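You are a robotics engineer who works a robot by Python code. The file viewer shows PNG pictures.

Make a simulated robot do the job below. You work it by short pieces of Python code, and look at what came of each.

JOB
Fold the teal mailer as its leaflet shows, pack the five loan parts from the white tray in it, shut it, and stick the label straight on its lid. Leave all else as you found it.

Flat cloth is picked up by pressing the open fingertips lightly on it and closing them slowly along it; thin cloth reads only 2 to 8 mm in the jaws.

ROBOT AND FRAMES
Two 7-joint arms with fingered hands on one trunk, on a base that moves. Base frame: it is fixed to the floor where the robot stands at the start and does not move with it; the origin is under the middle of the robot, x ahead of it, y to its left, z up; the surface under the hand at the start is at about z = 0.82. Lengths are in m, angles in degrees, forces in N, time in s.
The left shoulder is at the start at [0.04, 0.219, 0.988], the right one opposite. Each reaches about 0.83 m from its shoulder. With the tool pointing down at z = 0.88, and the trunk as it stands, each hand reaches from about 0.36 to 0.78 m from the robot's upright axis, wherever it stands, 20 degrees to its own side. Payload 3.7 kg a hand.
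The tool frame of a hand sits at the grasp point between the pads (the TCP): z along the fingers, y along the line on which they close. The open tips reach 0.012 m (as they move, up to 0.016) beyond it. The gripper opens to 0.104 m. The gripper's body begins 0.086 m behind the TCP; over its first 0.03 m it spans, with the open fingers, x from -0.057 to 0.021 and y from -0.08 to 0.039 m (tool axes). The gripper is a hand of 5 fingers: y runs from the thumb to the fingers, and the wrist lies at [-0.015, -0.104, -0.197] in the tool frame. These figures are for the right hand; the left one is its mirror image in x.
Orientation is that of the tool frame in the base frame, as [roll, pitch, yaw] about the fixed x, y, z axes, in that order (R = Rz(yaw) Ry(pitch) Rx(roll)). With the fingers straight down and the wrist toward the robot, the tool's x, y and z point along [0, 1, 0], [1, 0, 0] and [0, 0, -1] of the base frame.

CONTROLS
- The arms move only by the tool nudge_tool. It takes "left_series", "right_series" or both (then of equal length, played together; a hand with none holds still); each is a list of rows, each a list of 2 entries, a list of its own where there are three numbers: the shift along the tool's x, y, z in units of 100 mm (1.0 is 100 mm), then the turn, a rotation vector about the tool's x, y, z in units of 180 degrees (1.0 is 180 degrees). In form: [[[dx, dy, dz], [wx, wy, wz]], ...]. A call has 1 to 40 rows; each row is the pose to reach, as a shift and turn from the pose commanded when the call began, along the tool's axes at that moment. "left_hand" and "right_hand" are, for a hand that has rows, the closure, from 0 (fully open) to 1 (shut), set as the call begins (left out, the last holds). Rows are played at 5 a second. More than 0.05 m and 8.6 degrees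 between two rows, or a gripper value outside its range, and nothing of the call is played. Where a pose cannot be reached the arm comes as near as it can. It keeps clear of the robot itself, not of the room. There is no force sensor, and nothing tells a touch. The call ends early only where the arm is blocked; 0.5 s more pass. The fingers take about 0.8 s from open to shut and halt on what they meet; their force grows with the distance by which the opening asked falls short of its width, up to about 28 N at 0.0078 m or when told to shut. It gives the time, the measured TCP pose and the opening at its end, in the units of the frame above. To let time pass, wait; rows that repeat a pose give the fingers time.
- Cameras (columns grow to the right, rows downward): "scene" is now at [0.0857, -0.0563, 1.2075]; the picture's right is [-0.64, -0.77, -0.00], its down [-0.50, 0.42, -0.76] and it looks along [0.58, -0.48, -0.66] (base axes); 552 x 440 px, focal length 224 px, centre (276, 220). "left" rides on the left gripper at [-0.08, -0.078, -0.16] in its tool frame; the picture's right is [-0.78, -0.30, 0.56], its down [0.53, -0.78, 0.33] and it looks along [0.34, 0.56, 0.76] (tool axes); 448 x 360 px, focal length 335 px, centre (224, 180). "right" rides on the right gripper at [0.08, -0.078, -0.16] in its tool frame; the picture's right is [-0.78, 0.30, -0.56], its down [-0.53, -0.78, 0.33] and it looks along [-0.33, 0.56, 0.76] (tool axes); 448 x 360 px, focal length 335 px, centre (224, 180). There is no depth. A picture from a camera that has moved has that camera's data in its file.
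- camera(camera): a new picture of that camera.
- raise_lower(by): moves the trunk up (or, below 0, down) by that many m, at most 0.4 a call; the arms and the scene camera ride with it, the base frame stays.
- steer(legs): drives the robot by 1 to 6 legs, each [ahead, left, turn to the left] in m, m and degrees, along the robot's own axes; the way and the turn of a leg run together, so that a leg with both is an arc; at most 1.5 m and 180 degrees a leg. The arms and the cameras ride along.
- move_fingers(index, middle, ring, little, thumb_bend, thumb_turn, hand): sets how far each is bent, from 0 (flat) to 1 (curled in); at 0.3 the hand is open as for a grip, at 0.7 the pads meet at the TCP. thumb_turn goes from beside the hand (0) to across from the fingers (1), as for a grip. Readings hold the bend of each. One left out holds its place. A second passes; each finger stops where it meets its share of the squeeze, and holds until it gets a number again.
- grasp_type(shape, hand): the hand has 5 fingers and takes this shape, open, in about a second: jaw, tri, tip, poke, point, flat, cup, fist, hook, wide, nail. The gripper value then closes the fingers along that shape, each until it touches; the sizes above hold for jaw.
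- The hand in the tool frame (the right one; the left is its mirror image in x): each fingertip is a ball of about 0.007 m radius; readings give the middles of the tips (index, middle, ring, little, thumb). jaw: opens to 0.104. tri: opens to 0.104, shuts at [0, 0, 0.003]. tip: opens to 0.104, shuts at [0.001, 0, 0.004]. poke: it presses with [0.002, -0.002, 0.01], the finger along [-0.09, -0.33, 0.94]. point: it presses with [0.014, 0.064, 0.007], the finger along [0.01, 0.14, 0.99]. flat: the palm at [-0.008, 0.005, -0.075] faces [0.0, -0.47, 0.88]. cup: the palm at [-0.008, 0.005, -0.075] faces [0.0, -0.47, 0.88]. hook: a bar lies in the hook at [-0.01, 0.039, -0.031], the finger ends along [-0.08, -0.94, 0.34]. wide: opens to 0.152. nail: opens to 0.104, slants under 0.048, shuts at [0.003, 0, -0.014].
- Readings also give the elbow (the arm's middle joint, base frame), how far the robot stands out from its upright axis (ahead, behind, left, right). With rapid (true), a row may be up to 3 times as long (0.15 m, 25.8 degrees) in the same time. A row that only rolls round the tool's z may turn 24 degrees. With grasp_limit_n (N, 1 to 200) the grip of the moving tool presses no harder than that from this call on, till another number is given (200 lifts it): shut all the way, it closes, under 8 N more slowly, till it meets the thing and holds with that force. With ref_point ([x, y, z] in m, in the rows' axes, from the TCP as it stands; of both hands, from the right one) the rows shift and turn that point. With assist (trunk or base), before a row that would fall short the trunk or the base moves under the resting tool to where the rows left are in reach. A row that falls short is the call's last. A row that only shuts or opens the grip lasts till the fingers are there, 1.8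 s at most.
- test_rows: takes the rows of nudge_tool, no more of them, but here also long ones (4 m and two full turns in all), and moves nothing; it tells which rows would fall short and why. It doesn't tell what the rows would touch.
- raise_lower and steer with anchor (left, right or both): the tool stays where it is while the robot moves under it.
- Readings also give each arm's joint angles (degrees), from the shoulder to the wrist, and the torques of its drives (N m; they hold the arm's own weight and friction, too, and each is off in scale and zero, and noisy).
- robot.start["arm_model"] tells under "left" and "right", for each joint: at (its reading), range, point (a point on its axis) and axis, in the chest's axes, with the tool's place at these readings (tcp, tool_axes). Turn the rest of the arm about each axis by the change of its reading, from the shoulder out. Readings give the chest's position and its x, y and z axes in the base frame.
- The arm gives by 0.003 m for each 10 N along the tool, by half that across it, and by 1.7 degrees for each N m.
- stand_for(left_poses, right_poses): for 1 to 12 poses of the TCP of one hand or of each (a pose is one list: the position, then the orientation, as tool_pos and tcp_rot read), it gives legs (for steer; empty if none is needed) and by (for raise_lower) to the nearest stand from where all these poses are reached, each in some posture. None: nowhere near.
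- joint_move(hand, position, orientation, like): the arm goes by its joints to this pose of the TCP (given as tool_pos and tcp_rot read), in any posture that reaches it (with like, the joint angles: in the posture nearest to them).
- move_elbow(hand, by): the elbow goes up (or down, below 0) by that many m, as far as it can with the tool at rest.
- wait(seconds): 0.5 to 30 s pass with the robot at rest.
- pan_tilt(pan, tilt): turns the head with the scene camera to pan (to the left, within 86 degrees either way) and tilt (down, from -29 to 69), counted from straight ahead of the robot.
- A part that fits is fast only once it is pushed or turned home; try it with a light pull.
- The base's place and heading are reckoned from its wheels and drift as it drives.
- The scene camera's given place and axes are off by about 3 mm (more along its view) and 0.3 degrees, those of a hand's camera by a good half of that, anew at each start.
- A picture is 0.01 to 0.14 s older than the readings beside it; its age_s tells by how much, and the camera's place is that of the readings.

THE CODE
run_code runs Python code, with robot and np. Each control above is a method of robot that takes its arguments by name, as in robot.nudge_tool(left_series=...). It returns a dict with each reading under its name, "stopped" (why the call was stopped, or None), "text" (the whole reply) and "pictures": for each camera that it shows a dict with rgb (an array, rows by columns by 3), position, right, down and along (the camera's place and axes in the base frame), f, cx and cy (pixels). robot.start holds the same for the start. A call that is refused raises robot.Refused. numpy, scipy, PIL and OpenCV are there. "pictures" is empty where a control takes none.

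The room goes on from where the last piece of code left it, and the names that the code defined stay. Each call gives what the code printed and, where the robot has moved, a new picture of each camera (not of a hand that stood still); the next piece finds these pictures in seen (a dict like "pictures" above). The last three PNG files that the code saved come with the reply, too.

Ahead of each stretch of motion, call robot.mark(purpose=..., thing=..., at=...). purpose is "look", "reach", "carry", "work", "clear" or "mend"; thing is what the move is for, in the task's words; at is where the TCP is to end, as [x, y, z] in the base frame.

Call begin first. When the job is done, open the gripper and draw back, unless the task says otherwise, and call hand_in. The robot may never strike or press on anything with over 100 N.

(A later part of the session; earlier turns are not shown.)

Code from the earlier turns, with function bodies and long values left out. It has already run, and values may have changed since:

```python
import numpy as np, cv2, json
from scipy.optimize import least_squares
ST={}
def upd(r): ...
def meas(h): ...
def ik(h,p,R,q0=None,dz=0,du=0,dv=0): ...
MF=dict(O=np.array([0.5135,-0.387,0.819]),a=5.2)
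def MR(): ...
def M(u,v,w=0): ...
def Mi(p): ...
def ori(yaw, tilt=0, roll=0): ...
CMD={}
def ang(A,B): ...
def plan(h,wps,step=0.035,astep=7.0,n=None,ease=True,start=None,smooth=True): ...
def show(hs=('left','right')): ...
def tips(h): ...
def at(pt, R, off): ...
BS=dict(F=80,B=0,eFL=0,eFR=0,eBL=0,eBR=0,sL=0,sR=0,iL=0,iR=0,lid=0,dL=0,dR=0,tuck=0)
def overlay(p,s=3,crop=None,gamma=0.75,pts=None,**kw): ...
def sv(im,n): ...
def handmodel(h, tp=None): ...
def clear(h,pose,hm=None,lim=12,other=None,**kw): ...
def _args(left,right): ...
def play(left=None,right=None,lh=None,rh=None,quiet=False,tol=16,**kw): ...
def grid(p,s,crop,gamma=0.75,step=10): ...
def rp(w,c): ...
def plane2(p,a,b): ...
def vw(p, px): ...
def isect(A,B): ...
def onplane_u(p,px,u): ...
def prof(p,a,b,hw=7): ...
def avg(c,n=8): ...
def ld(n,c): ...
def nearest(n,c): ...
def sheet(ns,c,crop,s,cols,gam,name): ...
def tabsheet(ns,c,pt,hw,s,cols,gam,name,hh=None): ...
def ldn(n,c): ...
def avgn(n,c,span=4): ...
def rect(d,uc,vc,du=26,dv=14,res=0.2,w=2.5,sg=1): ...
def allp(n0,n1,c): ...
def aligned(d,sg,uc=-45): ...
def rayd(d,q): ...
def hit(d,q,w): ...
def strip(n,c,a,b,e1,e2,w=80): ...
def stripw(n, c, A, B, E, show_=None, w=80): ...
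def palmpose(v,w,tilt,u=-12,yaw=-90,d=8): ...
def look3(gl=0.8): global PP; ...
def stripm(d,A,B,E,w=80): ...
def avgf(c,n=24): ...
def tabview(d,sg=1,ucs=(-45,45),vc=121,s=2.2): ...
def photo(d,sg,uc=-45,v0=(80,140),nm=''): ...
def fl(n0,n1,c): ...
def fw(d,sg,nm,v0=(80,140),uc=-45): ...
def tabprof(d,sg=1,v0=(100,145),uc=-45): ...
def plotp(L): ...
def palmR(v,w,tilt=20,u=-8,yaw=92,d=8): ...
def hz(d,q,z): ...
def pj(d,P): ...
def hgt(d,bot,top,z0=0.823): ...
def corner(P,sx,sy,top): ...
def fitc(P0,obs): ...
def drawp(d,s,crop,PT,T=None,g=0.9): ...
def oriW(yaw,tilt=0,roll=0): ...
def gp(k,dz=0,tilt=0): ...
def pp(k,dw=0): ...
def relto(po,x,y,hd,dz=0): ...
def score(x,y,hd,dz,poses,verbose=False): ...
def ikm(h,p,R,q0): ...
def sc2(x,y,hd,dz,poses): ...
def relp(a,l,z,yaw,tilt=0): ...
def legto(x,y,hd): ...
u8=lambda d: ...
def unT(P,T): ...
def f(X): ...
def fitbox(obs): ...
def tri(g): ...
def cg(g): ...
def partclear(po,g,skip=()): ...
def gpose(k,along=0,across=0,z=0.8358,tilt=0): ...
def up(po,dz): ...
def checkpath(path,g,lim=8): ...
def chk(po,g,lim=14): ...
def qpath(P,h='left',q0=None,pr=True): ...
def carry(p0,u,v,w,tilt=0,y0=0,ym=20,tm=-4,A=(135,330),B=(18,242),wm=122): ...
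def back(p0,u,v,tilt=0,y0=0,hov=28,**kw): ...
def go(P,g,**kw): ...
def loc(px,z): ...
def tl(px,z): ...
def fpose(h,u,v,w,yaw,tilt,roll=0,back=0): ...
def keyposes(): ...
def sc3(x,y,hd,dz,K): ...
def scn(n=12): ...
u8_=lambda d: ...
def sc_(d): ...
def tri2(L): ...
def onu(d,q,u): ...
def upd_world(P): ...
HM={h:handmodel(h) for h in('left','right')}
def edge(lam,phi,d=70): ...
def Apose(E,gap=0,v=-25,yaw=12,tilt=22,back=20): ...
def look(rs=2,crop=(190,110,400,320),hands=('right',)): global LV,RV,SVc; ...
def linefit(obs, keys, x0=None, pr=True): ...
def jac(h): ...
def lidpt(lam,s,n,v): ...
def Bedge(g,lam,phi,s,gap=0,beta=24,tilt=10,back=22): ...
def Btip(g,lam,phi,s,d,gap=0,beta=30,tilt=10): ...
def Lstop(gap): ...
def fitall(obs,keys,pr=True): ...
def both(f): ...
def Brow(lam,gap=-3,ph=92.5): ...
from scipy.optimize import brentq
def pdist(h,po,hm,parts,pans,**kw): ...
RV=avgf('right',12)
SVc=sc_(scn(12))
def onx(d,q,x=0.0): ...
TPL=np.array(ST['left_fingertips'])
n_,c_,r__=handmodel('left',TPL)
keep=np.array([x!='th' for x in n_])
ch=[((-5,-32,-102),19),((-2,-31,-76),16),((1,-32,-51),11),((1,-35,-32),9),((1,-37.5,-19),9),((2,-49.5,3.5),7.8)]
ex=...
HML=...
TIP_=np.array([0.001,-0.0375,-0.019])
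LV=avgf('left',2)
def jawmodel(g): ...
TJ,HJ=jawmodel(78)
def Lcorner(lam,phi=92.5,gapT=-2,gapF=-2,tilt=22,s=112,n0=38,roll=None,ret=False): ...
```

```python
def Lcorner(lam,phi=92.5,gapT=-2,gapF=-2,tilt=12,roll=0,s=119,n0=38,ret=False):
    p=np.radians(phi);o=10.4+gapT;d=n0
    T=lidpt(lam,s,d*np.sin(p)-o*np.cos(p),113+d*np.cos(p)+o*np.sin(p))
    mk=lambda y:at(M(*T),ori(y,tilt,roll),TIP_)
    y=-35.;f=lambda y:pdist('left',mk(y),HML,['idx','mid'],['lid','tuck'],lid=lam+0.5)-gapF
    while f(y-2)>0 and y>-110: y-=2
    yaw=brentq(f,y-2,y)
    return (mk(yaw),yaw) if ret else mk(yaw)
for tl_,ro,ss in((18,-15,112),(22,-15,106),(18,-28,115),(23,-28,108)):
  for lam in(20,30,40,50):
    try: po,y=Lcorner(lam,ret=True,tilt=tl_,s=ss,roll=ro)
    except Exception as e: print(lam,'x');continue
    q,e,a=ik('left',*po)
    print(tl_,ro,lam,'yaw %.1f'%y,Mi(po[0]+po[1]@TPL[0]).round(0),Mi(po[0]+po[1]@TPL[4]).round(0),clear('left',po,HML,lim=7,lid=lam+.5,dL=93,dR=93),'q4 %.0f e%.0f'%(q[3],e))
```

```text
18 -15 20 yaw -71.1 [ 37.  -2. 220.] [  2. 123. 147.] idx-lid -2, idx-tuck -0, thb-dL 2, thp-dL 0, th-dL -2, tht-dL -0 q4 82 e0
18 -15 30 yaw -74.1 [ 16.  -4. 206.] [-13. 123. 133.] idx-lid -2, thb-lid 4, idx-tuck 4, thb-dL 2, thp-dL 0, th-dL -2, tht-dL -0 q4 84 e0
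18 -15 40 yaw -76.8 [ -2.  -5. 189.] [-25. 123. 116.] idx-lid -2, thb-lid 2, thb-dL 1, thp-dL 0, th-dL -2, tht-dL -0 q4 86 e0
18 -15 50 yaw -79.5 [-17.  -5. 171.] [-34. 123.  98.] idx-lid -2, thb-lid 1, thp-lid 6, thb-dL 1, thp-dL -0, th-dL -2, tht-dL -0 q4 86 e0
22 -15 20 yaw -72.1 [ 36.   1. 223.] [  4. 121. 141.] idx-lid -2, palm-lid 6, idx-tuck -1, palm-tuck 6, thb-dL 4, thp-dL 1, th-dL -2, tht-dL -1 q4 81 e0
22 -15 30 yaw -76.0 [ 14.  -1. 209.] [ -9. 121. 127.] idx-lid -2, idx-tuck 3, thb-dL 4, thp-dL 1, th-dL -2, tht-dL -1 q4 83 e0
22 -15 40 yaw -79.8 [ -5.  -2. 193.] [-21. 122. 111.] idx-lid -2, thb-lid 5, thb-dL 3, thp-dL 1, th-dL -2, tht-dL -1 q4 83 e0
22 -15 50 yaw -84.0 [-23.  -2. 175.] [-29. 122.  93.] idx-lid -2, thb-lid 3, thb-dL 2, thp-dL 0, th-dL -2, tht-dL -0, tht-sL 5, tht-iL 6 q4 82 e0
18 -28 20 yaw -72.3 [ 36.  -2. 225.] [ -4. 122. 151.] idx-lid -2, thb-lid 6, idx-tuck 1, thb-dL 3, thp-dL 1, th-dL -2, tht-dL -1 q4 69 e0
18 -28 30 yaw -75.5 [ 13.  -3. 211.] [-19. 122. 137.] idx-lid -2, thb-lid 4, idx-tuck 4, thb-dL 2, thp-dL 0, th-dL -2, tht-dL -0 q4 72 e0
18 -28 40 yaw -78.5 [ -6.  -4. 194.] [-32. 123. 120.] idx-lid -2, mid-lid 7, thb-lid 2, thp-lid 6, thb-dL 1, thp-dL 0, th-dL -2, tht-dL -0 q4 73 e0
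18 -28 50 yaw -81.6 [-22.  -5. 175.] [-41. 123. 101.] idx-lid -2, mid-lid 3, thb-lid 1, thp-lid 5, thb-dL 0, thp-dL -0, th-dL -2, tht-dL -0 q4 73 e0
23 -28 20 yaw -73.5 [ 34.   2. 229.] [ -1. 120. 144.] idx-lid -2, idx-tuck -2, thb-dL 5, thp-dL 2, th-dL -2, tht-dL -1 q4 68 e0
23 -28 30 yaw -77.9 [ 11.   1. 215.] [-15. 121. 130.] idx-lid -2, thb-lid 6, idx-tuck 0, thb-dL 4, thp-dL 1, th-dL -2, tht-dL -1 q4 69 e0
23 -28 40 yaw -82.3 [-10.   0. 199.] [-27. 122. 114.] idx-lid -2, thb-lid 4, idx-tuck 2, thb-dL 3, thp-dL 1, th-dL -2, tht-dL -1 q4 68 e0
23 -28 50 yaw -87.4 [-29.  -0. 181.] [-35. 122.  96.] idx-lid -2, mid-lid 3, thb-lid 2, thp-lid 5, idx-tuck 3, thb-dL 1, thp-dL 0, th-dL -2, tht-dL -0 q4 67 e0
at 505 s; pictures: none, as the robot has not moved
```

```python
S1=[(-1,5,12,0,119),(-1,-1,12,0,119),(4,-2.5,13,-1,118),(9,-3,15,-4,116),(14,-3,18,-8,113),(18,-3,20,-12,110),(21,-3,22,-15,108)]
PL=[Lcorner(l,phi=66,gapT=5,gapF=gf,tilt=t_,roll=ro,s=ss) for l,gf,t_,ro,ss in S1]
PL=plan('left',[up(PL[0],14)],n=1)+PL
PR=[Btip(-1,l,58,103,39,5,beta=25) for l in(-1,-1,-1,4,9,14,18,21)]
for (l,*_),po in zip([S1[0]]+S1,PL): print(l,Mi(po[0]+po[1]@TPL[0]).round(0),clear('left',po,HML,lim=6,lid=l+.5,dL=66))
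for i in range(1,len(PL)): print(round(np.linalg.norm(PL[i][0]-PL[i-1][0])*1000),round(ang(PL[i][1],PL[i-1][1]),1),end=' | ')
print(ang(CMD['left'][1],PL[0][1]),clear('right',PR[0],HM['right'],lim=8))
t=robot.test_rows(**_args(PL,PR))['text'];print(t[:80])
robot.mark(purpose='work',thing="mailer's lid",at=PL[-1][0].round(4).tolist())
if 'every row' in t:
    play(left=PL,right=PR,tol=20);BS.update(lid=20);look(hands=('left','right'));print(tips('left').round(1),tips('right')[:2].round(1))
```

```text
-1 [106.  22. 245.] th-dL 5
-1 [106.  22. 231.] idx-lid 5, idx-tuck 5, thp-dL 4, th-dL 5
-1 [ 97.  18. 231.] idx-lid -1, idx-tuck -1, thp-dL 5, th-dL 5
4 [ 81.  17. 230.] idx-lid -2, idx-tuck -2, thp-dL 6, th-dL 5
9 [ 66.  17. 229.] idx-lid -3, idx-tuck -3, th-dL 5, tht-dL 6
14 [ 50.  18. 229.] idx-lid -3, idx-tuck -3, th-dL 5, tht-dL 5
18 [ 39.  20. 228.] idx-lid -3, idx-tuck -2, th-dL 5, tht-dL 4
21 [ 31.  21. 227.] idx-lid -3, idx-tuck -2, th-dL 5, tht-dL 2
14 0.0 | 3 4.1 | 13 3.0 | 13 4.9 | 13 6.4 | 10 5.4 | 7 4.6 | 2.194980895387789 idx-dR 2
every row is in reach
left fingertips at the last pose, as now bent (base frame)
left M [ 19.2 100.7 169.2] err [-0.6  0.1  1.8] aerr 0.4 gap 0.1368 q [87.0, 45.3, -86.8, 74.9, 143.8, -61.2, -56.2] tq [13.12, 1.11, 7.78, 1.89, 0.88, 0.1, -0.21]
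right M [ -54.2 -195.6  125.4] err [ 1.2 -1.5  0.4] aerr 0.5 gap 0.1442 q [100.3, 63.0, -104.6, 120.7, 62.4, -43.2, 40.9] tq [11.82, -1.32, 7.5, -0.57, -0.35, 0.7, -0.01]
[[ 29.   22.2 235. ]
 [ 52.4  14.1 224.7]
 [ 73.9  25.5 219.6]
 [ 91.6  52.5 217.9]
 [ 10.7 145.2 146.8]] [[  24.1 -146.6  166. ]
 [  42.7 -164.3  163.1]]
at 507 s; pictures: scene, right, left, s.png, r.png, l.png
```

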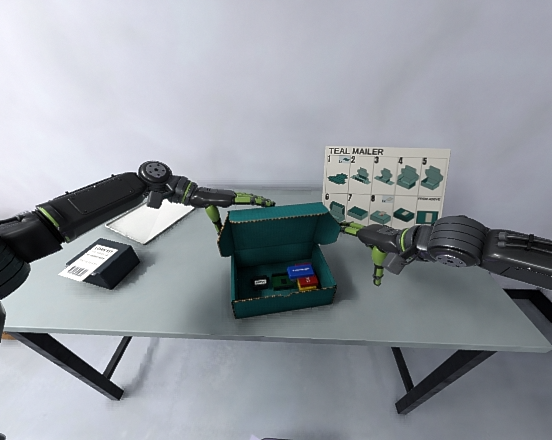

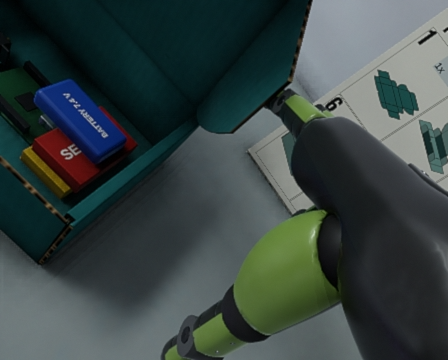

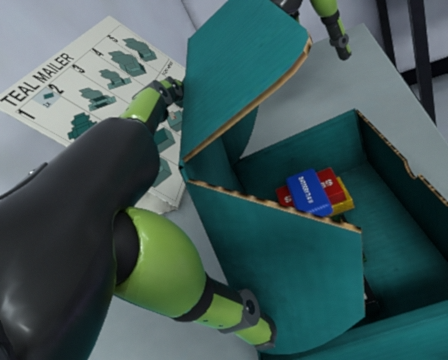

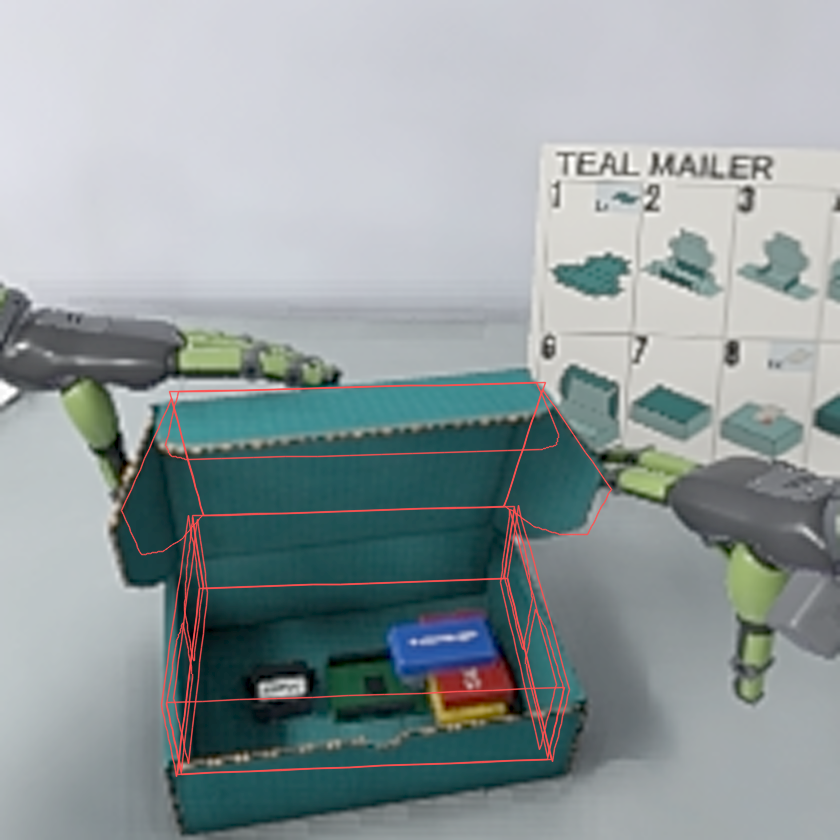

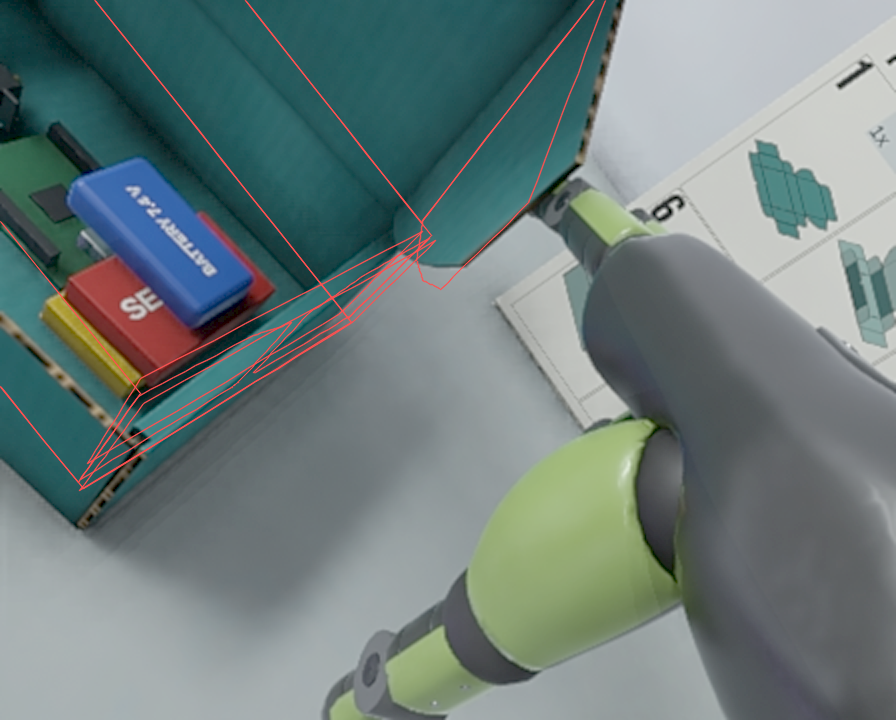

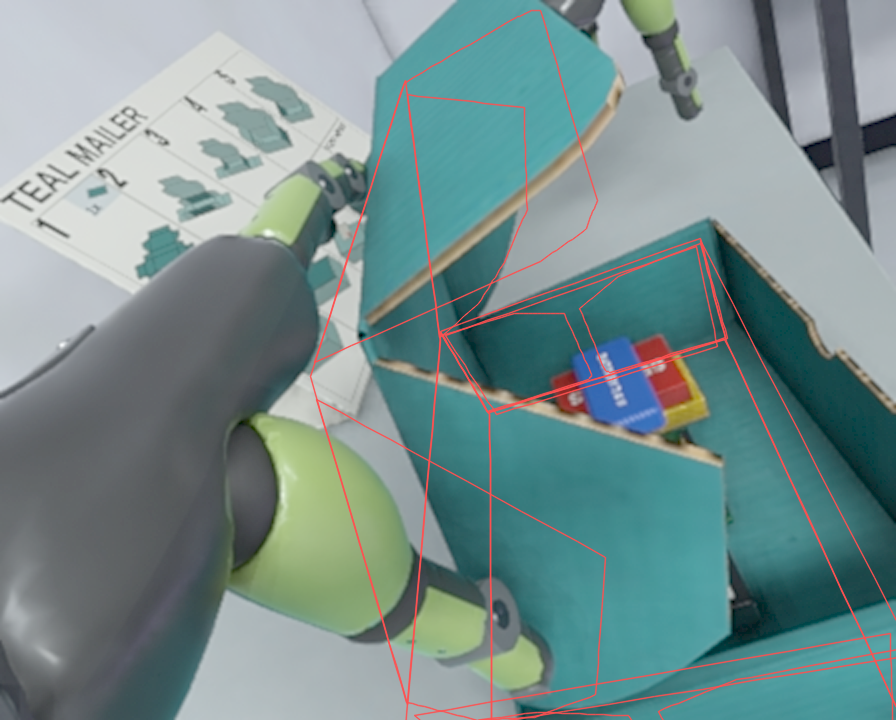

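```python
fitall([(RV,'dR',2,2,(291,81)),(RV,'dR',3,3,(232,132.5)),(LV,'dL',3,3,(364,318)),(LV,'dL',2,2,(360.5,231)),(LV,'lid',1,1,(181,165)),(LV,'lid',2,2,(189,39)),(LV,'tuck',0,1,(240,121)),(LV,'tuck',0,1,(290,75)),
 (RV,(-83.5,-125.4,0),(41.5,264)),(LV,(-83.5,-125.4,79.5),(355.5,109.5)),(SVc,(-83.5,125.4,0),(235.7,318.2)),(SVc,(-83.5,-125.4,0),(333,303.3)),(SVc,'tuck',3,4,(255,220))],['du','dv','da','lid','dR','dL','tuck'])
print(MF);look(hands=('left','right'));print(tips('left').round(1),tips('right')[:2].round(1),ST['left_fingertips'])
```

```text
{'du': -25.2, 'dv': -3.2, 'da': 7.7, 'lid': 11.4, 'dR': 58.1, 'dL': 66.0, 'tuck': 64.5} [-0.3  1.2 -1.1  1.6 -0.8 -0.2  1.2  0.2  0.5  4.6 -1.5  1.9  3.  -1.7 -0.4  3.3 -1.5  1.   2.1  1.2  0.7 -0.3  0.4]
{'O': array([ 0.4145511 , -0.47619028,  0.82      ]), 'a': np.float64(9.271777635349105)}
[[ 57.1  17.1 235. ]
 [ 79.2   6.  224.7]
 [102.1  14.4 219.6]
 [123.2  38.8 217.9]
 [ 55.6 141.5 146.8]] [[  29.5 -149.5  166. ]
 [  45.6 -169.5  163.1]] [[-0.0144, 0.098, -0.0282], [0.0098, 0.1059, -0.0197], [0.033, 0.0978, -0.0236], [0.0533, 0.0761, -0.0363], [0.0019, -0.0504, 0.0032]]
at 507 s; pictures: s.png, r.png, l.png
```

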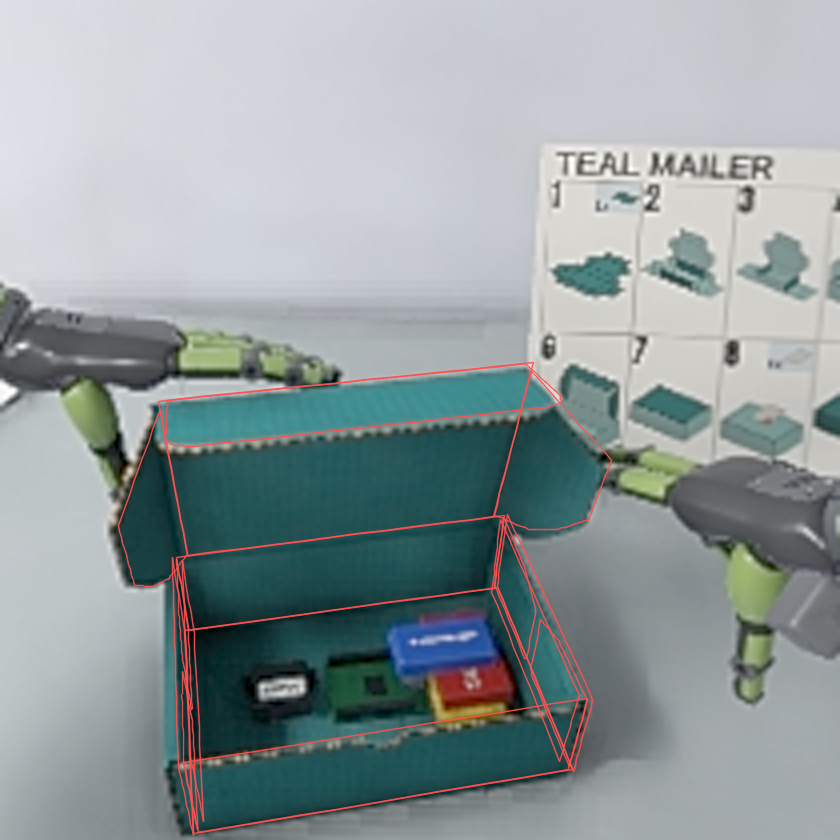

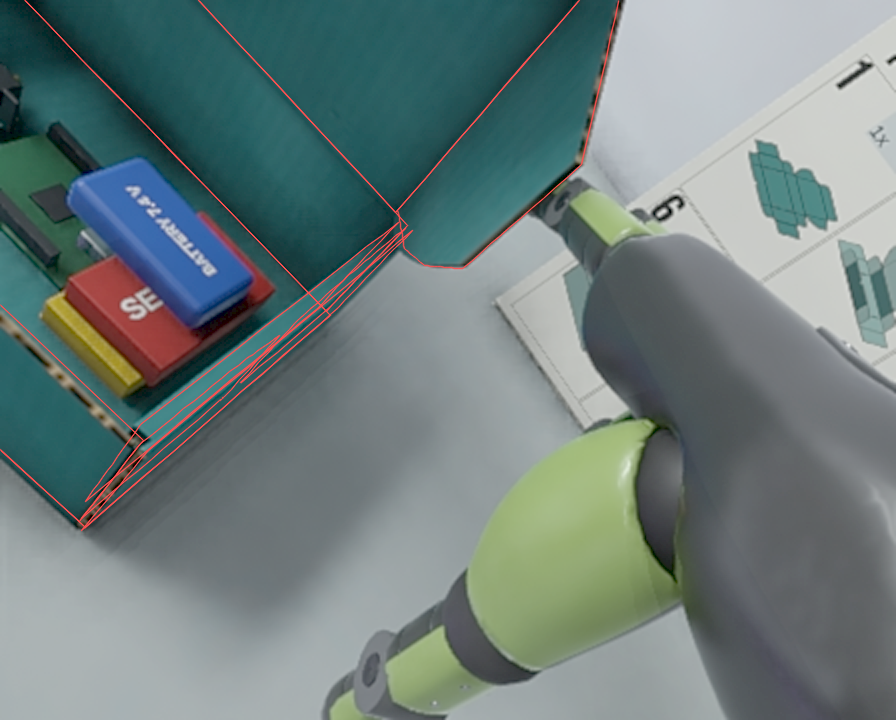

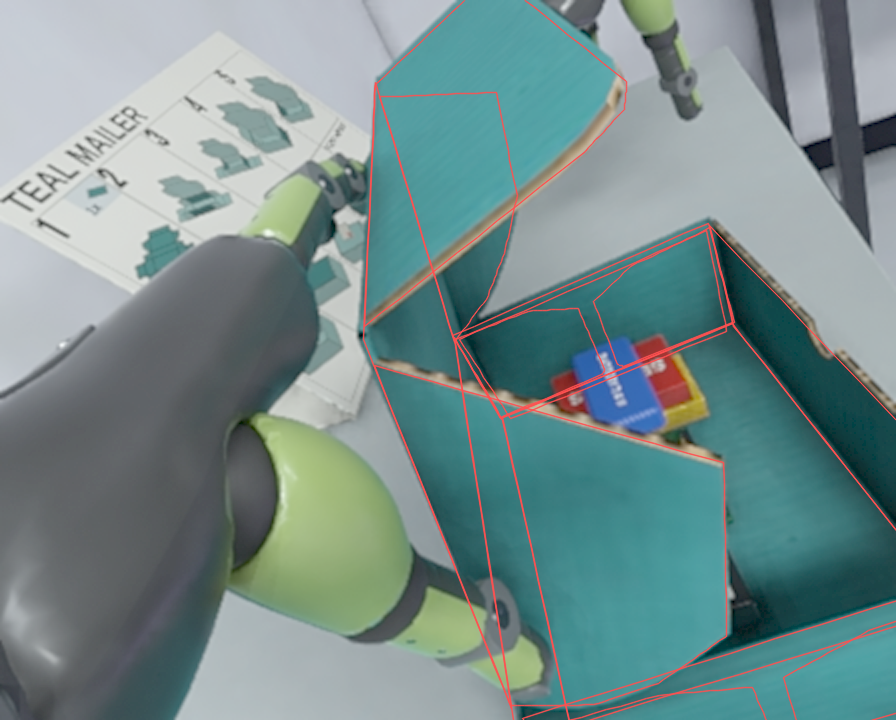

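```python
TPL[0]=[-0.0125,0.0962,-0.025]
def lidc(P,lam):
    l=np.radians(lam);d=np.array([P[0]-82.2,P[2]-79.5]);return np.array([-d[0]*np.sin(l)+d[1]*np.cos(l),-d[0]*np.cos(l)-d[1]*np.sin(l),P[1]])
def Lv(lam,phi=92.5,gapT=-2,gM=-2,gI=-4,s=116,n0=38,sm=151,x0=(-80,24,-25),ret=False):
    p=np.radians(phi);o=10.4+gapT;d=n0
    T=lidpt(lam,s,d*np.sin(p)-o*np.cos(p),113+d*np.cos(p)+o*np.sin(p))
    mk=lambda X:at(M(*T),ori(*X),TIP_)
    tk=np.radians(65)
    def f(X):
        po=mk(X);m=lidc(Mi(po[0]+po[1]@TPL[1]),lam);i=lidc(Mi(po[0]+po[1]@TPL[0]),lam)
        return [-m[1]-8.4-gM,m[0]-sm,(i[0]-159)*np.sin(tk)-i[1]*np.cos(tk)-8.4-gI]
    r=least_squares(f,x0);po=mk(r.x)
    return (po,r.x) if ret else po
for ss in(116,122):
  for lam in(10,22,30,40,50):
    po,X=Lv(lam,s=ss,ret=True);q,e,a=ik('left',*po)
    print(ss,lam,X.round(0),'idx',lidc(Mi(po[0]+po[1]@TPL[0]),lam).round(0),'mid',lidc(Mi(po[0]+po[1]@TPL[1]),lam).round(0),clear('left',po,HML,lim=7,lid=lam+.5,dL=93,dR=93),'q4 %.0f e%.0f'%(q[3],e))
```

```text
116 10 [-77.  19. -38.] idx [168.   8.  -1.] mid [151.  -6. -12.] idx-lid 2, mid-lid -2, thb-lid 5, idx-tuck -5, mid-tuck 2, thb-dL 3, thp-dL 1, th-dL -2, tht-dL -1 q4 71 e0
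116 22 [-81.  21. -26.] idx [168.   8.  -1.] mid [151.  -6. -12.] idx-lid 2, mid-lid -2, thb-lid 5, idx-tuck -5, mid-tuck 2, thb-dL 3, thp-dL 1, th-dL -2, tht-dL -1 q4 86 e0
116 30 [-85.  22. -17.] idx [168.   8.  -1.] mid [151.  -6. -12.] idx-lid 2, mid-lid -2, thb-lid 5, idx-tuck -5, mid-tuck 2, thb-dL 3, thp-dL 1, th-dL -2, tht-dL -1 q4 94 e0
116 40 [-89.  23.  -7.] idx [168.   8.  -1.] mid [151.  -6. -12.] idx-lid 2, mid-lid -2, thb-lid 5, idx-tuck -5, mid-tuck 2, thb-dL 3, thp-dL 1, th-dL -2, tht-dL -1 q4 103 e0
116 50 [-93.  23.   4.] idx [168.   8.  -1.] mid [151.  -6. -12.] idx-lid 3, mid-lid -2, thb-lid 5, idx-tuck -5, mid-tuck 2, thb-dL 3, thp-dL 1, th-dL -2, tht-dL -1 q4 111 e0
122 10 [-77.  17. -36.] idx [168.   9.  -3.] mid [151.  -6. -14.] idx-lid 3, mid-lid -2, thb-lid 4, idx-tuck -6, mid-tuck 2, thb-dL 1, thp-dL 0, th-dL -2, tht-dL -0 q4 73 e0
122 22 [-81.  19. -24.] idx [168.   9.  -3.] mid [151.  -6. -14.] idx-lid 3, mid-lid -2, thb-lid 4, idx-tuck -6, mid-tuck 2, thb-dL 1, thp-dL 0, th-dL -2, tht-dL -0 q4 88 e0
122 30 [-83.  20. -16.] idx [168.   9.  -3.] mid [151.  -6. -14.] idx-lid 3, mid-lid -2, thb-lid 4, idx-tuck -6, mid-tuck 2, thb-dL 2, thp-dL 0, th-dL -2, tht-dL -0 q4 97 e0
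122 40 [-87.  21.  -5.] idx [168.   9.  -3.] mid [151.  -6. -14.] idx-lid 3, mid-lid -2, thb-lid 4, idx-tuck -6, mid-tuck 2, thb-dL 2, thp-dL 0, th-dL -2, tht-dL -0 q4 106 e0
122 50 [-91.  21.   6.] idx [168.   9.  -3.] mid [151.  -6. -14.] idx-lid 3, mid-lid -2, thb-lid 4, idx-tuck -6, mid-tuck 2, thb-dL 2, thp-dL 0, th-dL -2, tht-dL -0 q4 114 e0
at 507 s; pictures: none, as the robot has not moved
```

```python
K1=dict(phi=66,gapT=5,s=117)
w_=[Lv(7,gM=1,gI=3,**K1)]
PL=plan('left',w_,astep=7,n=4)
S1=[(7,0,-4),(11,-1,-6),(15,-2,-7),(19,-2.5,-7),(22,-2.5,-7)]
PL+=[Lv(l,gM=a,gI=b,**K1) for l,a,b in S1]
PR=plan('right',[Btip(-1,7,58,103,39,5,beta=25)],n=4)+[Btip(-1,l,58,103,39,5,beta=25) for l,_,_ in S1]
prev=CMD['left']
for po in PL: print(Mi(po[0]+po[1]@TPL[0]).round(0),Mi(po[0]+po[1]@TPL[1]).round(0),round(ang(po[1],prev[1]),1),clear('left',po,HML,lim=4,lid=8,dL=66));prev=po
t=robot.test_rows(**_args(PL,PR))['text'];print(t[:80])
robot.mark(purpose='work',thing="mailer's lid",at=PL[-1][0].round(4).tolist())
if 'every row' in t:
    play(left=PL,right=PR,tol=20);BS.update(lid=21);look(hands=('left','right'),crop=(190,130,400,340));print(tips('left').round(1),tips('right')[:2].round(1),ST['left_fingertips'][:2])
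```

```text
[ 61.  19. 236.] [ 80.   7. 226.] 10.8 idx-lid -7, idx-tuck -7
[ 63.  21. 242.] [ 79.   7. 229.] 12.7 idx-lid -5, idx-tuck -5
[ 64.  22. 246.] [ 76.   8. 230.] 12.7 idx-lid 0, idx-tuck 0, tht-dL 2
[ 65.  23. 249.] [ 73.   8. 231.] 10.8 idx-lid 2, mid-lid 3, idx-tuck 2, tht-dL 1
[ 55.  20. 244.] [ 72.   8. 230.] 26.4 idx-lid 1, mid-lid 2, idx-tuck -5, tht-dL 3
[ 42.  19. 241.] [ 61.   8. 229.] 8.9 mid-lid -8, idx-tuck -8, mid-tuck -5, th-dL 2, tht-dL 1
[ 29.  18. 237.] [ 49.   7. 227.] 5.8 mid-lid -3, ring-lid -0, idx-tuck -9, mid-tuck -10, ring-tuck 3, thp-dL 3, th-dL -1, tht-dL -1
[ 18.  18. 233.] [ 39.   7. 224.] 3.5 palm-lid 3, ring-lid -9, idx-tuck -10, palm-tuck -0, mid-tuck -10, ring-tuck -7, thp-dL -0, th-dL -4, tht-dL -4
[ 10.  18. 229.] [ 31.   7. 222.] 3.0 palm-lid 1, ring-lid -6, lit-lid 3, idx-tuck -11, palm-tuck -6, mid-tuck -10, ring-tuck -10, lit-tuck 4, thb-dL 1, thp-dL -3, th-dL -7, tht-dL -6
every row is in reach
left fingertips at the last pose, as now bent (base frame)
Traceback (most recent call last):
  File "code341", line 12, in <module>
    play(left=PL,right=PR,tol=20);BS.update(lid=21);look(hands=('left','right'),crop=(190,130,400,340));print(tips('left').round(1),tips('right')[:2].round(1),ST['left_fingertips'][:2])
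    ~~~~^^^^^^^^^^^^^^^^^^^^^^^^^
  File "code42", line 17, in play
    r=_play(l,rr,lh if i==0 else None,rh if i==0 else None,quiet=True,**kw)
  File "code9", line 41, in play
    r=upd(robot.nudge_tool(**a))
          ~~~~~~~~~~~~~~~~^^^^^
Refused: row 1 steps farther than a row can; nothing moved
at 507 s; pictures: scene
```

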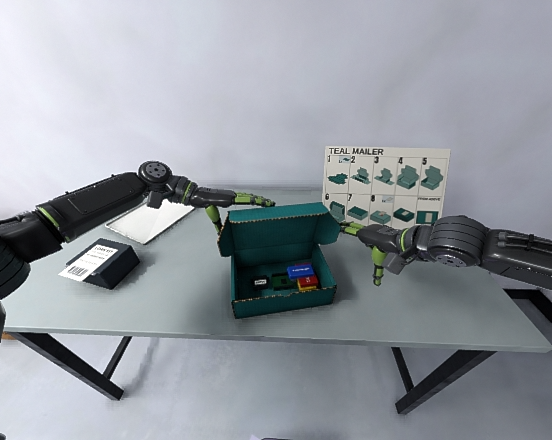

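```python
def Lv2(lam,ds=0,dn=0,**kw):
    po=Lv(lam,gM=0,gI=-4,sm=151,**kw);d=lidpt(lam,ds,dn,0)-lidpt(lam,0,0,0);return (po[0]+MR()@d/1000,po[1])
K1=dict(phi=66,gapT=6,s=117)
PL=plan('left',[Lv2(8,6,0,**K1)],astep=7.5,ease=False);n0=len(PL)
S1=[(9,0,0.5),(12,-3,1.5),(16,-4,2),(19.5,-4,2.5),(22,-4,2.5)]
PL+=[Lv2(l,a,b,**K1) for l,a,b in S1]
PR=plan('right',[Btip(-1,8,58,103,39,5,beta=25)],n=n0)+[Btip(-1,l,58,103,39,5,beta=25) for l,_,_ in S1]
prev=CMD['left'];ok=True
for po,l in zip(PL,[8]*n0+[x[0] for x in S1]):
    print(Mi(po[0]+po[1]@TPL[0]).round(0),Mi(po[0]+po[1]@TPL[1]).round(0),round(ang(po[1],prev[1]),1),clear('left',po,HML,lim=4,lid=l+.5,dL=66));ok&=ang(po[1],prev[1])<8.5;prev=po
t=robot.test_rows(**_args(PL,PR))['text'];print(t[:80],ok)
```

```text
[ 57.  18. 237.] [ 77.   7. 228.] 6.8 idx-lid -7, idx-tuck -8
[ 54.  19. 244.] [ 73.   8. 232.] 6.8 idx-lid -0, idx-tuck -5
[ 52.  20. 250.] [ 69.   9. 236.] 6.8 mid-lid 0, idx-tuck -0, mid-tuck 1, tht-dL 4
[ 49.  20. 243.] [ 66.   9. 230.] 1.0 idx-lid 1, mid-lid -0, idx-tuck -6, mid-tuck 4, tht-dL 4
[ 40.  20. 238.] [ 58.   9. 226.] 3.0 idx-lid -0, mid-lid -1, idx-tuck -7, tht-dL 3
[ 29.  20. 234.] [ 48.   9. 223.] 4.0 idx-lid -1, mid-lid -2, idx-tuck -7, tht-dL 3
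[ 19.  20. 230.] [ 39.   9. 220.] 3.5 idx-lid -1, mid-lid -2, idx-tuck -7, tht-dL 3
[ 13.  20. 227.] [ 33.   9. 218.] 2.5 idx-lid -1, mid-lid -2, idx-tuck -7, tht-dL 3
every row is in reach
left fingertips at the last pose, as now bent (base frame) True
at 507 s; pictures: scene
```

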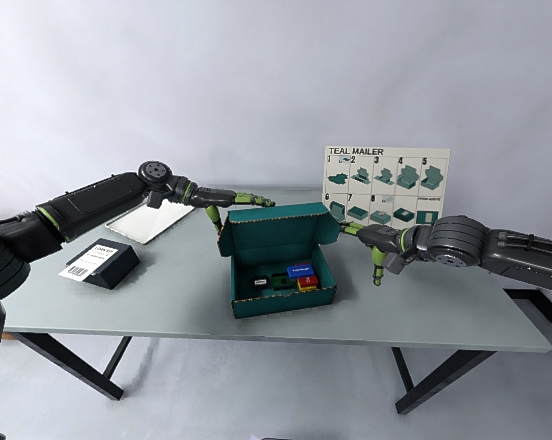

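```python
PL[0]=(PL[0][0]+MR()@[0.005,0,0.001],PL[0][1]);PL[1]=(PL[1][0]+MR()@[0.005,0,0.002],PL[1][1])
robot.mark(purpose='work',thing="mailer's lid",at=PL[-1][0].round(4).tolist())
play(left=PL,right=PR,tol=20);BS.update(lid=21);look(hands=('left','right'),crop=(190,130,400,340));print(tips('left').round(1),tips('right')[:2].round(1),ST['left_fingertips'][:2])
```

```text
left M [  7.3 101.7 175.6] err [-0.2 -0.   6.6] aerr 1.4 gap 0.1353 q [78.2, 48.7, -74.0, 84.6, 135.6, -64.9, -43.9] tq [9.44, 1.84, 5.46, 0.92, -0.55, 0.22, -0.14]
right M [ -58.5 -195.4  122.6] err [-1.5 -1.4 -1.3] aerr 0.4 gap 0.1442 q [99.9, 64.6, -105.4, 116.9, 74.3, -37.5, 22.6] tq [11.6, -1.98, 7.41, -0.73, -0.15, 0.88, -0.01]
[[ 14.3  21.8 233.6]
 [ 33.    7.2 232.3]
 [ 54.   17.5 219.5]
 [ 75.6  41.3 216. ]
 [  4.5 147.7 154.2]] [[  19.8 -146.5  163.2]
 [  38.4 -164.1  160.2]] [[-0.0093, 0.0956, -0.0241], [0.0094, 0.1102, -0.024]]
at 510 s; pictures: scene, right, left, s.png, r.png, l.png
```

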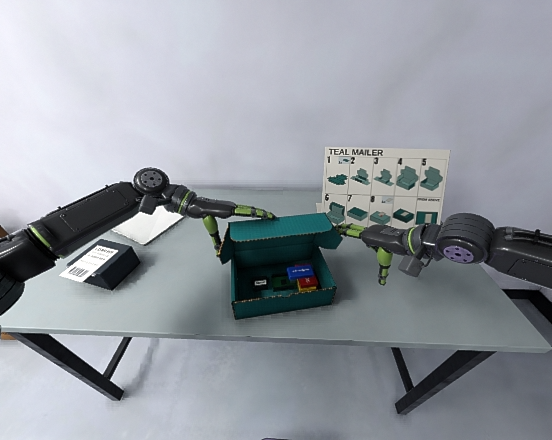

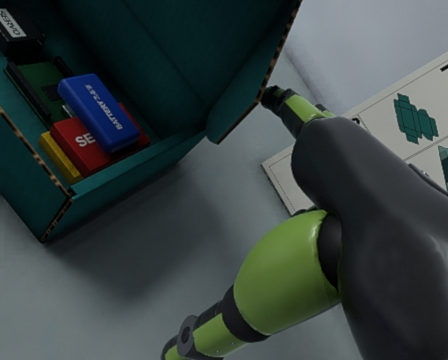

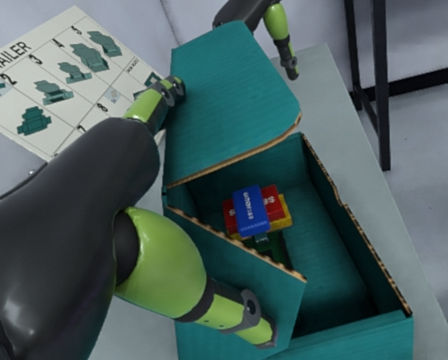

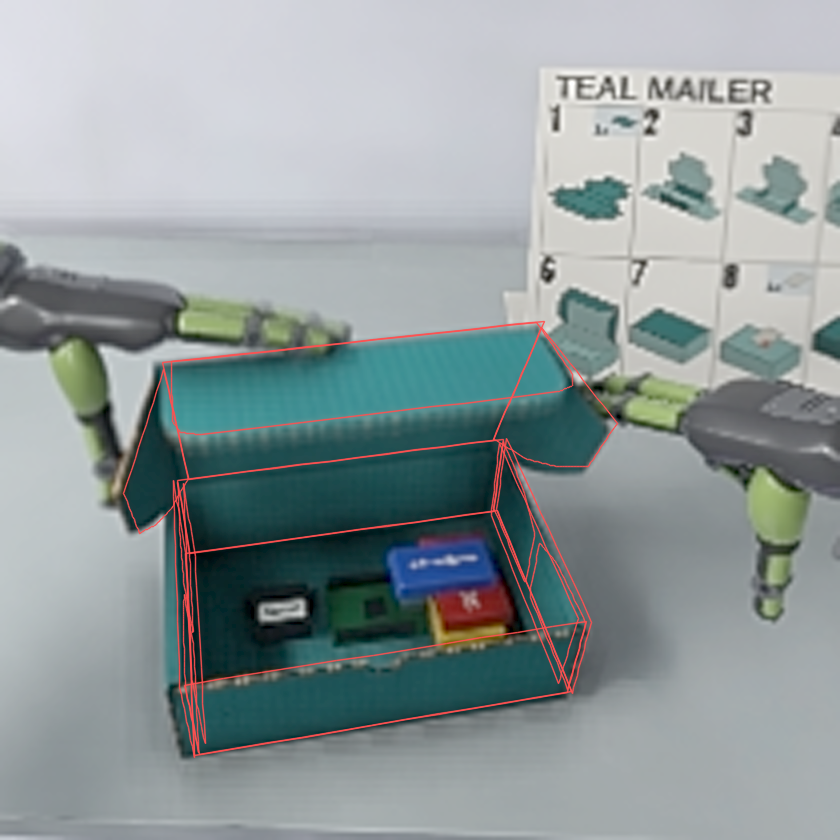

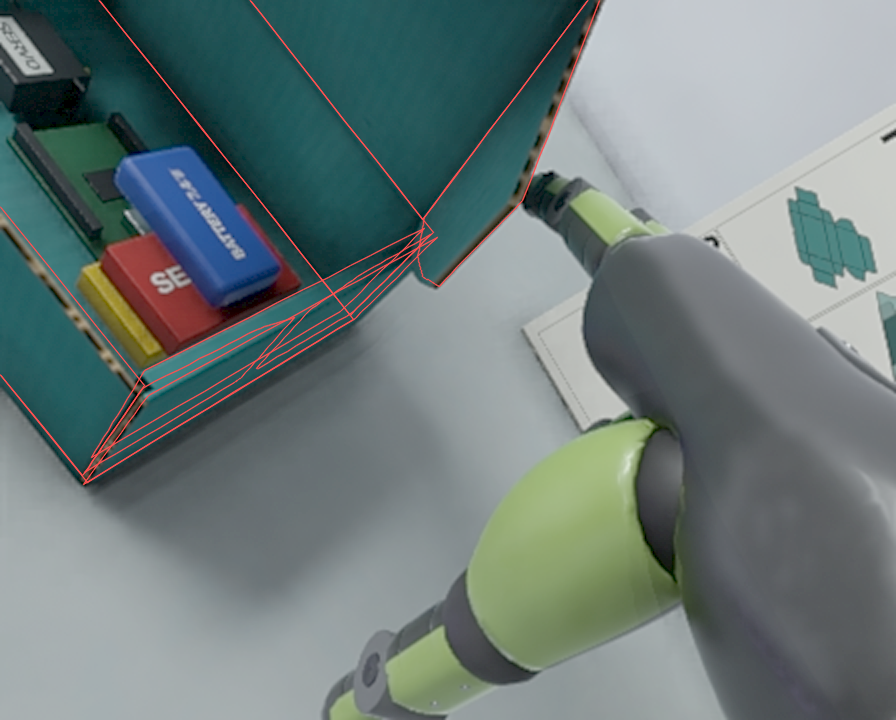

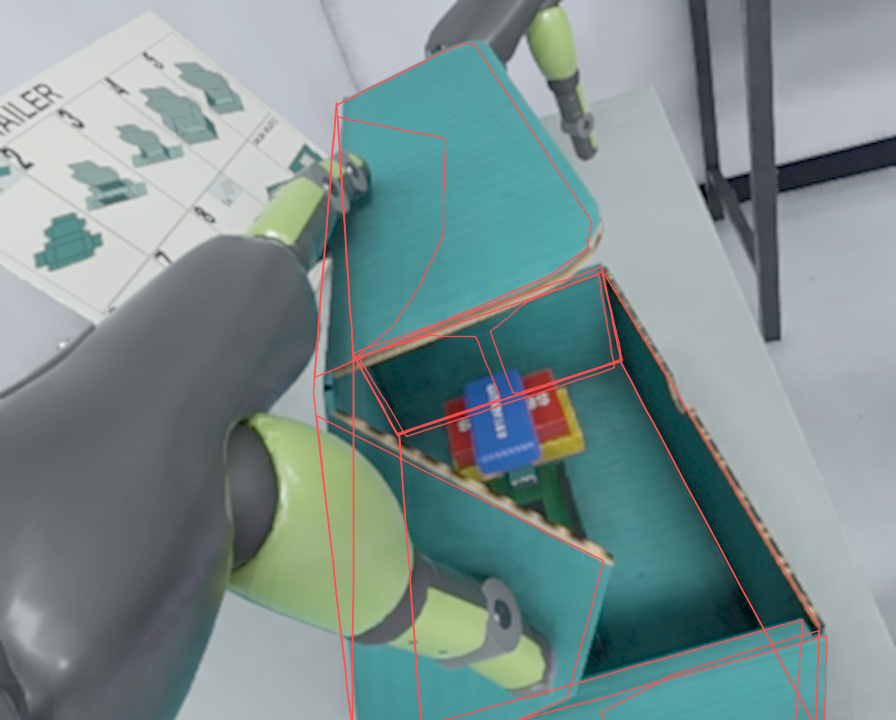

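```python
robot.mark(purpose='work',thing="mailer's dust flaps",at=Btip(-1,22,93,103,39,-2,beta=32)[0].round(4).tolist())
PR=[Btip(-1,22,p,103,39,gp,beta=be) for p,gp,be in[(62,0,25),(72,-1,27),(82,-1.5,29)]]
play(right=PR,quiet=True)
upd(robot.move_fingers(hand='left',thumb_bend=0.62));print(ST['left_fingertips'],ST['left_bend']);show()
BS.update(lid=22,dR=82,dL=75);look(hands=('left','right'),crop=(190,130,400,340));print(tips('left').round(1),tips('right')[:2].round(1))
```

```text
[[-0.0118, 0.0961, -0.0236], [0.0101, 0.1062, -0.0198], [0.033, 0.0978, -0.0236], [0.0533, 0.0761, -0.0363], [-0.0061, -0.0361, 0.007]] [0.0, 0.0, 0.0, 0.0, 0.32, 1.0]
left M [  8.3 102.5 174.4] err [0.8 0.7 5.4] aerr 1.3 gap 0.1198 q [78.2, 48.7, -74.1, 84.6, 135.6, -64.9, -44.0] tq [9.68, 2.21, 4.96, 1.73, -0.62, 0.01, -0.06]
right M [ -64.5 -181.9  118.6] err [-0.3 -2.4 -0.9] aerr 0.6 gap 0.1453 q [99.2, 64.2, -105.4, 117.9, 76.1, -36.3, 19.2] tq [11.55, -1.25, 7.29, -0.25, -0.16, 0.96, 0.02]
[[ 12.7  21.9 232.8]
 [ 32.8  10.1 225.6]
 [ 54.9  18.1 218.2]
 [ 76.5  41.9 214.7]
 [ -2.7 134.  157.7]] [[  11.4 -128.7  160.7]
 [  30.  -144.2  156.4]]
at 512 s; pictures: scene, right, left, s.png, r.png, l.png
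```

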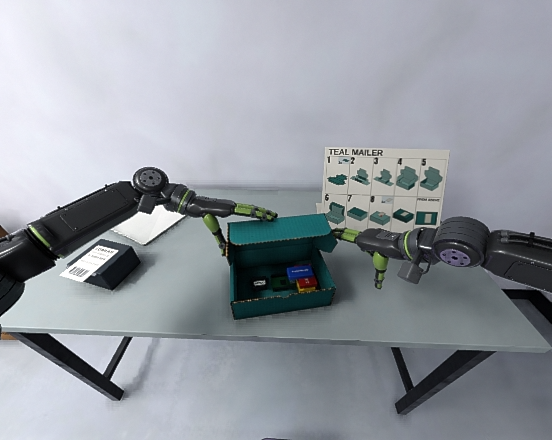

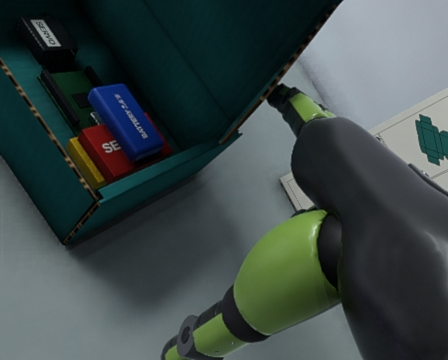

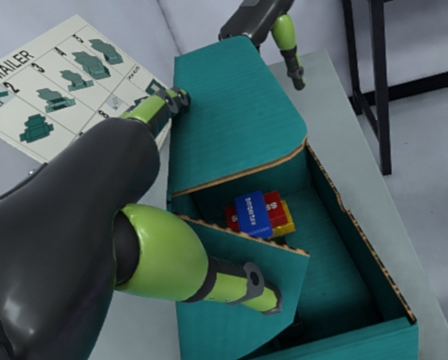

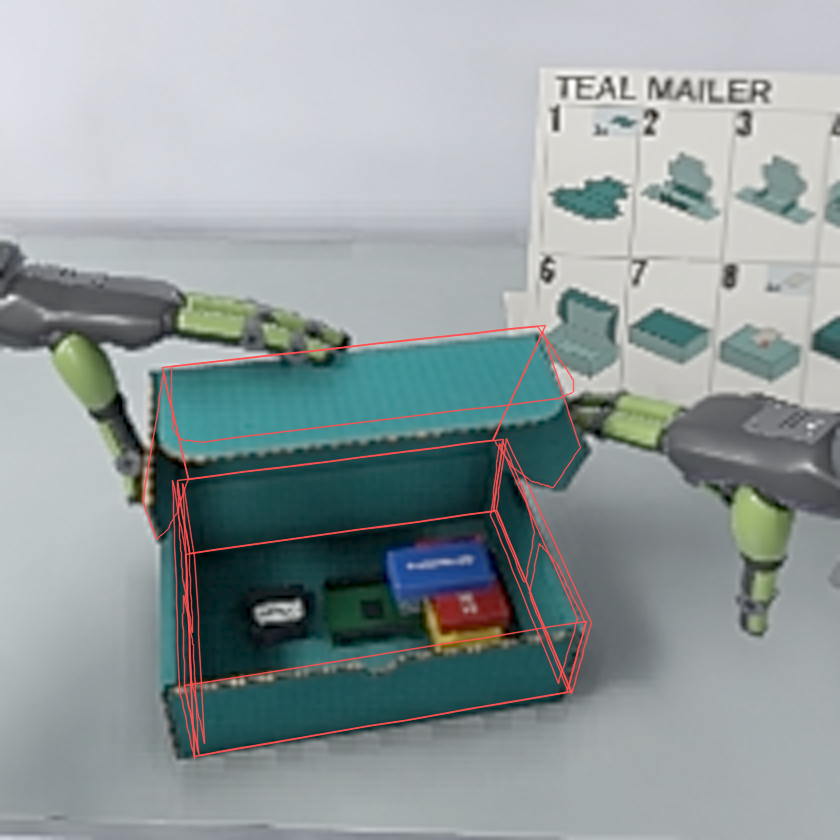

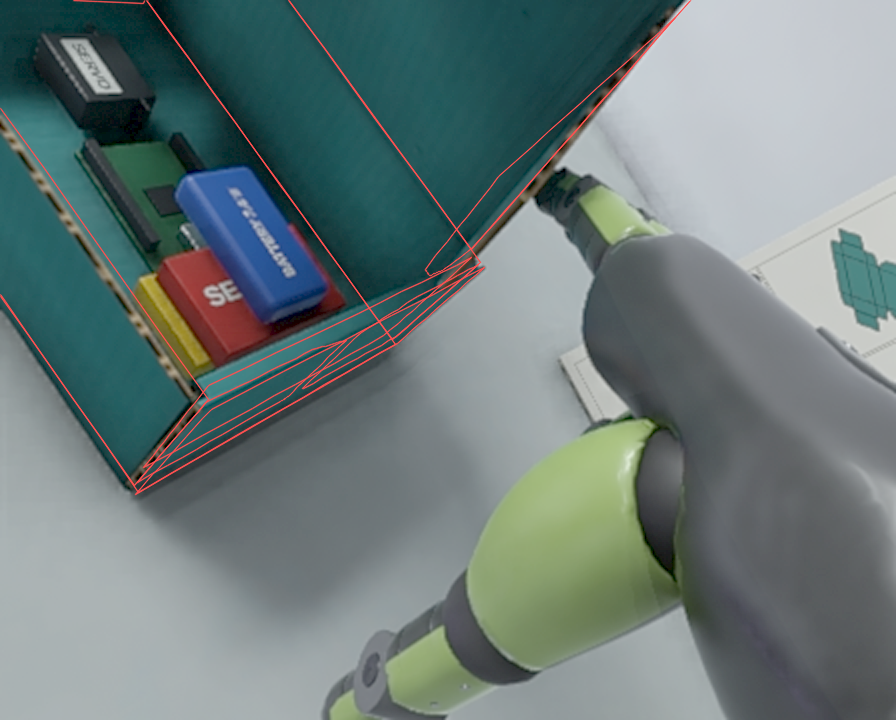

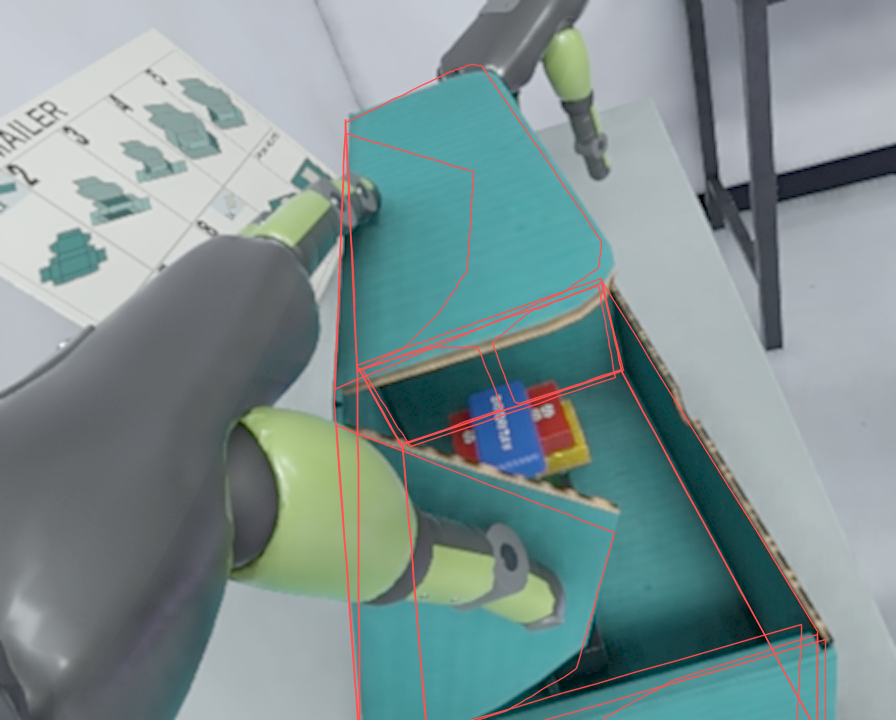

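```python
sv(grid(u8_(LV),4,(150,40,448,360),0.5),'l.png');sv(grid(u8_(RV),5,(180,0,360,190),0.5),'r.png')
fitall([(LV,'dL',2,2,(308.5,255)),(LV,'dL',2,3,(294,320)),(LV,'lid',1,1,(170,201)),(LV,'lid',2,2,(175,58)),(LV,'tuck',0,1,(200,187)),(LV,'tuck',0,1,(270,165)),
 (RV,(-83.5,-125.4,0),(66,245)),(RV,(83,-125.4,0),(197,170)),(LV,(-83.5,-125.4,79.5),(306,140)),(LV,(-83.5,125.4,79.5),(416,321)),(SVc,'tuck',3,4,(255,243.7)),(RV,'dR',1,2,(300,50)),(RV,'dR',1,2,(262,99))],['du','dv','da','lid','dR','dL','tuck'])
print(MF);print(tips('left').round(1),tips('right')[:2].round(1),lidc(tips('right')[0],BS['lid']),lidc(tips('left')[4],BS['lid']))
sv(overlay(u8_(SVc),4,(190,130,400,340),0.6),'s.png')
```

```text
{'du': -1.4, 'dv': 1.4, 'da': 0.0, 'lid': 22.2, 'dR': 72.8, 'dL': 81.6, 'tuck': 71.4} [ 0.8  0.6 -2.2  0.7  1.3 -0.9  1.7  0.3 -0.4 -1.   3.4  0.   2.1 -4.4 -1.6  1.7  1.8  1.2  0.3 -0.2]
{'O': array([ 0.41313207, -0.4748305 ,  0.82      ]), 'a': np.float64(9.321325493374358)}
[[ 13.9  20.3 232.8]
 [ 34.    8.5 225.6]
 [ 56.1  16.5 218.2]
 [ 77.7  40.3 214.7]
 [ -1.4 132.4 157.7]] [[  12.5 -130.3  160.7]
 [  31.1 -145.8  156.4]] [ 101.54241096   33.84285157 -130.31686826] [103.93669244  47.8423253  132.38550535]
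at 512 s; pictures: l.png, r.png, s.png
```

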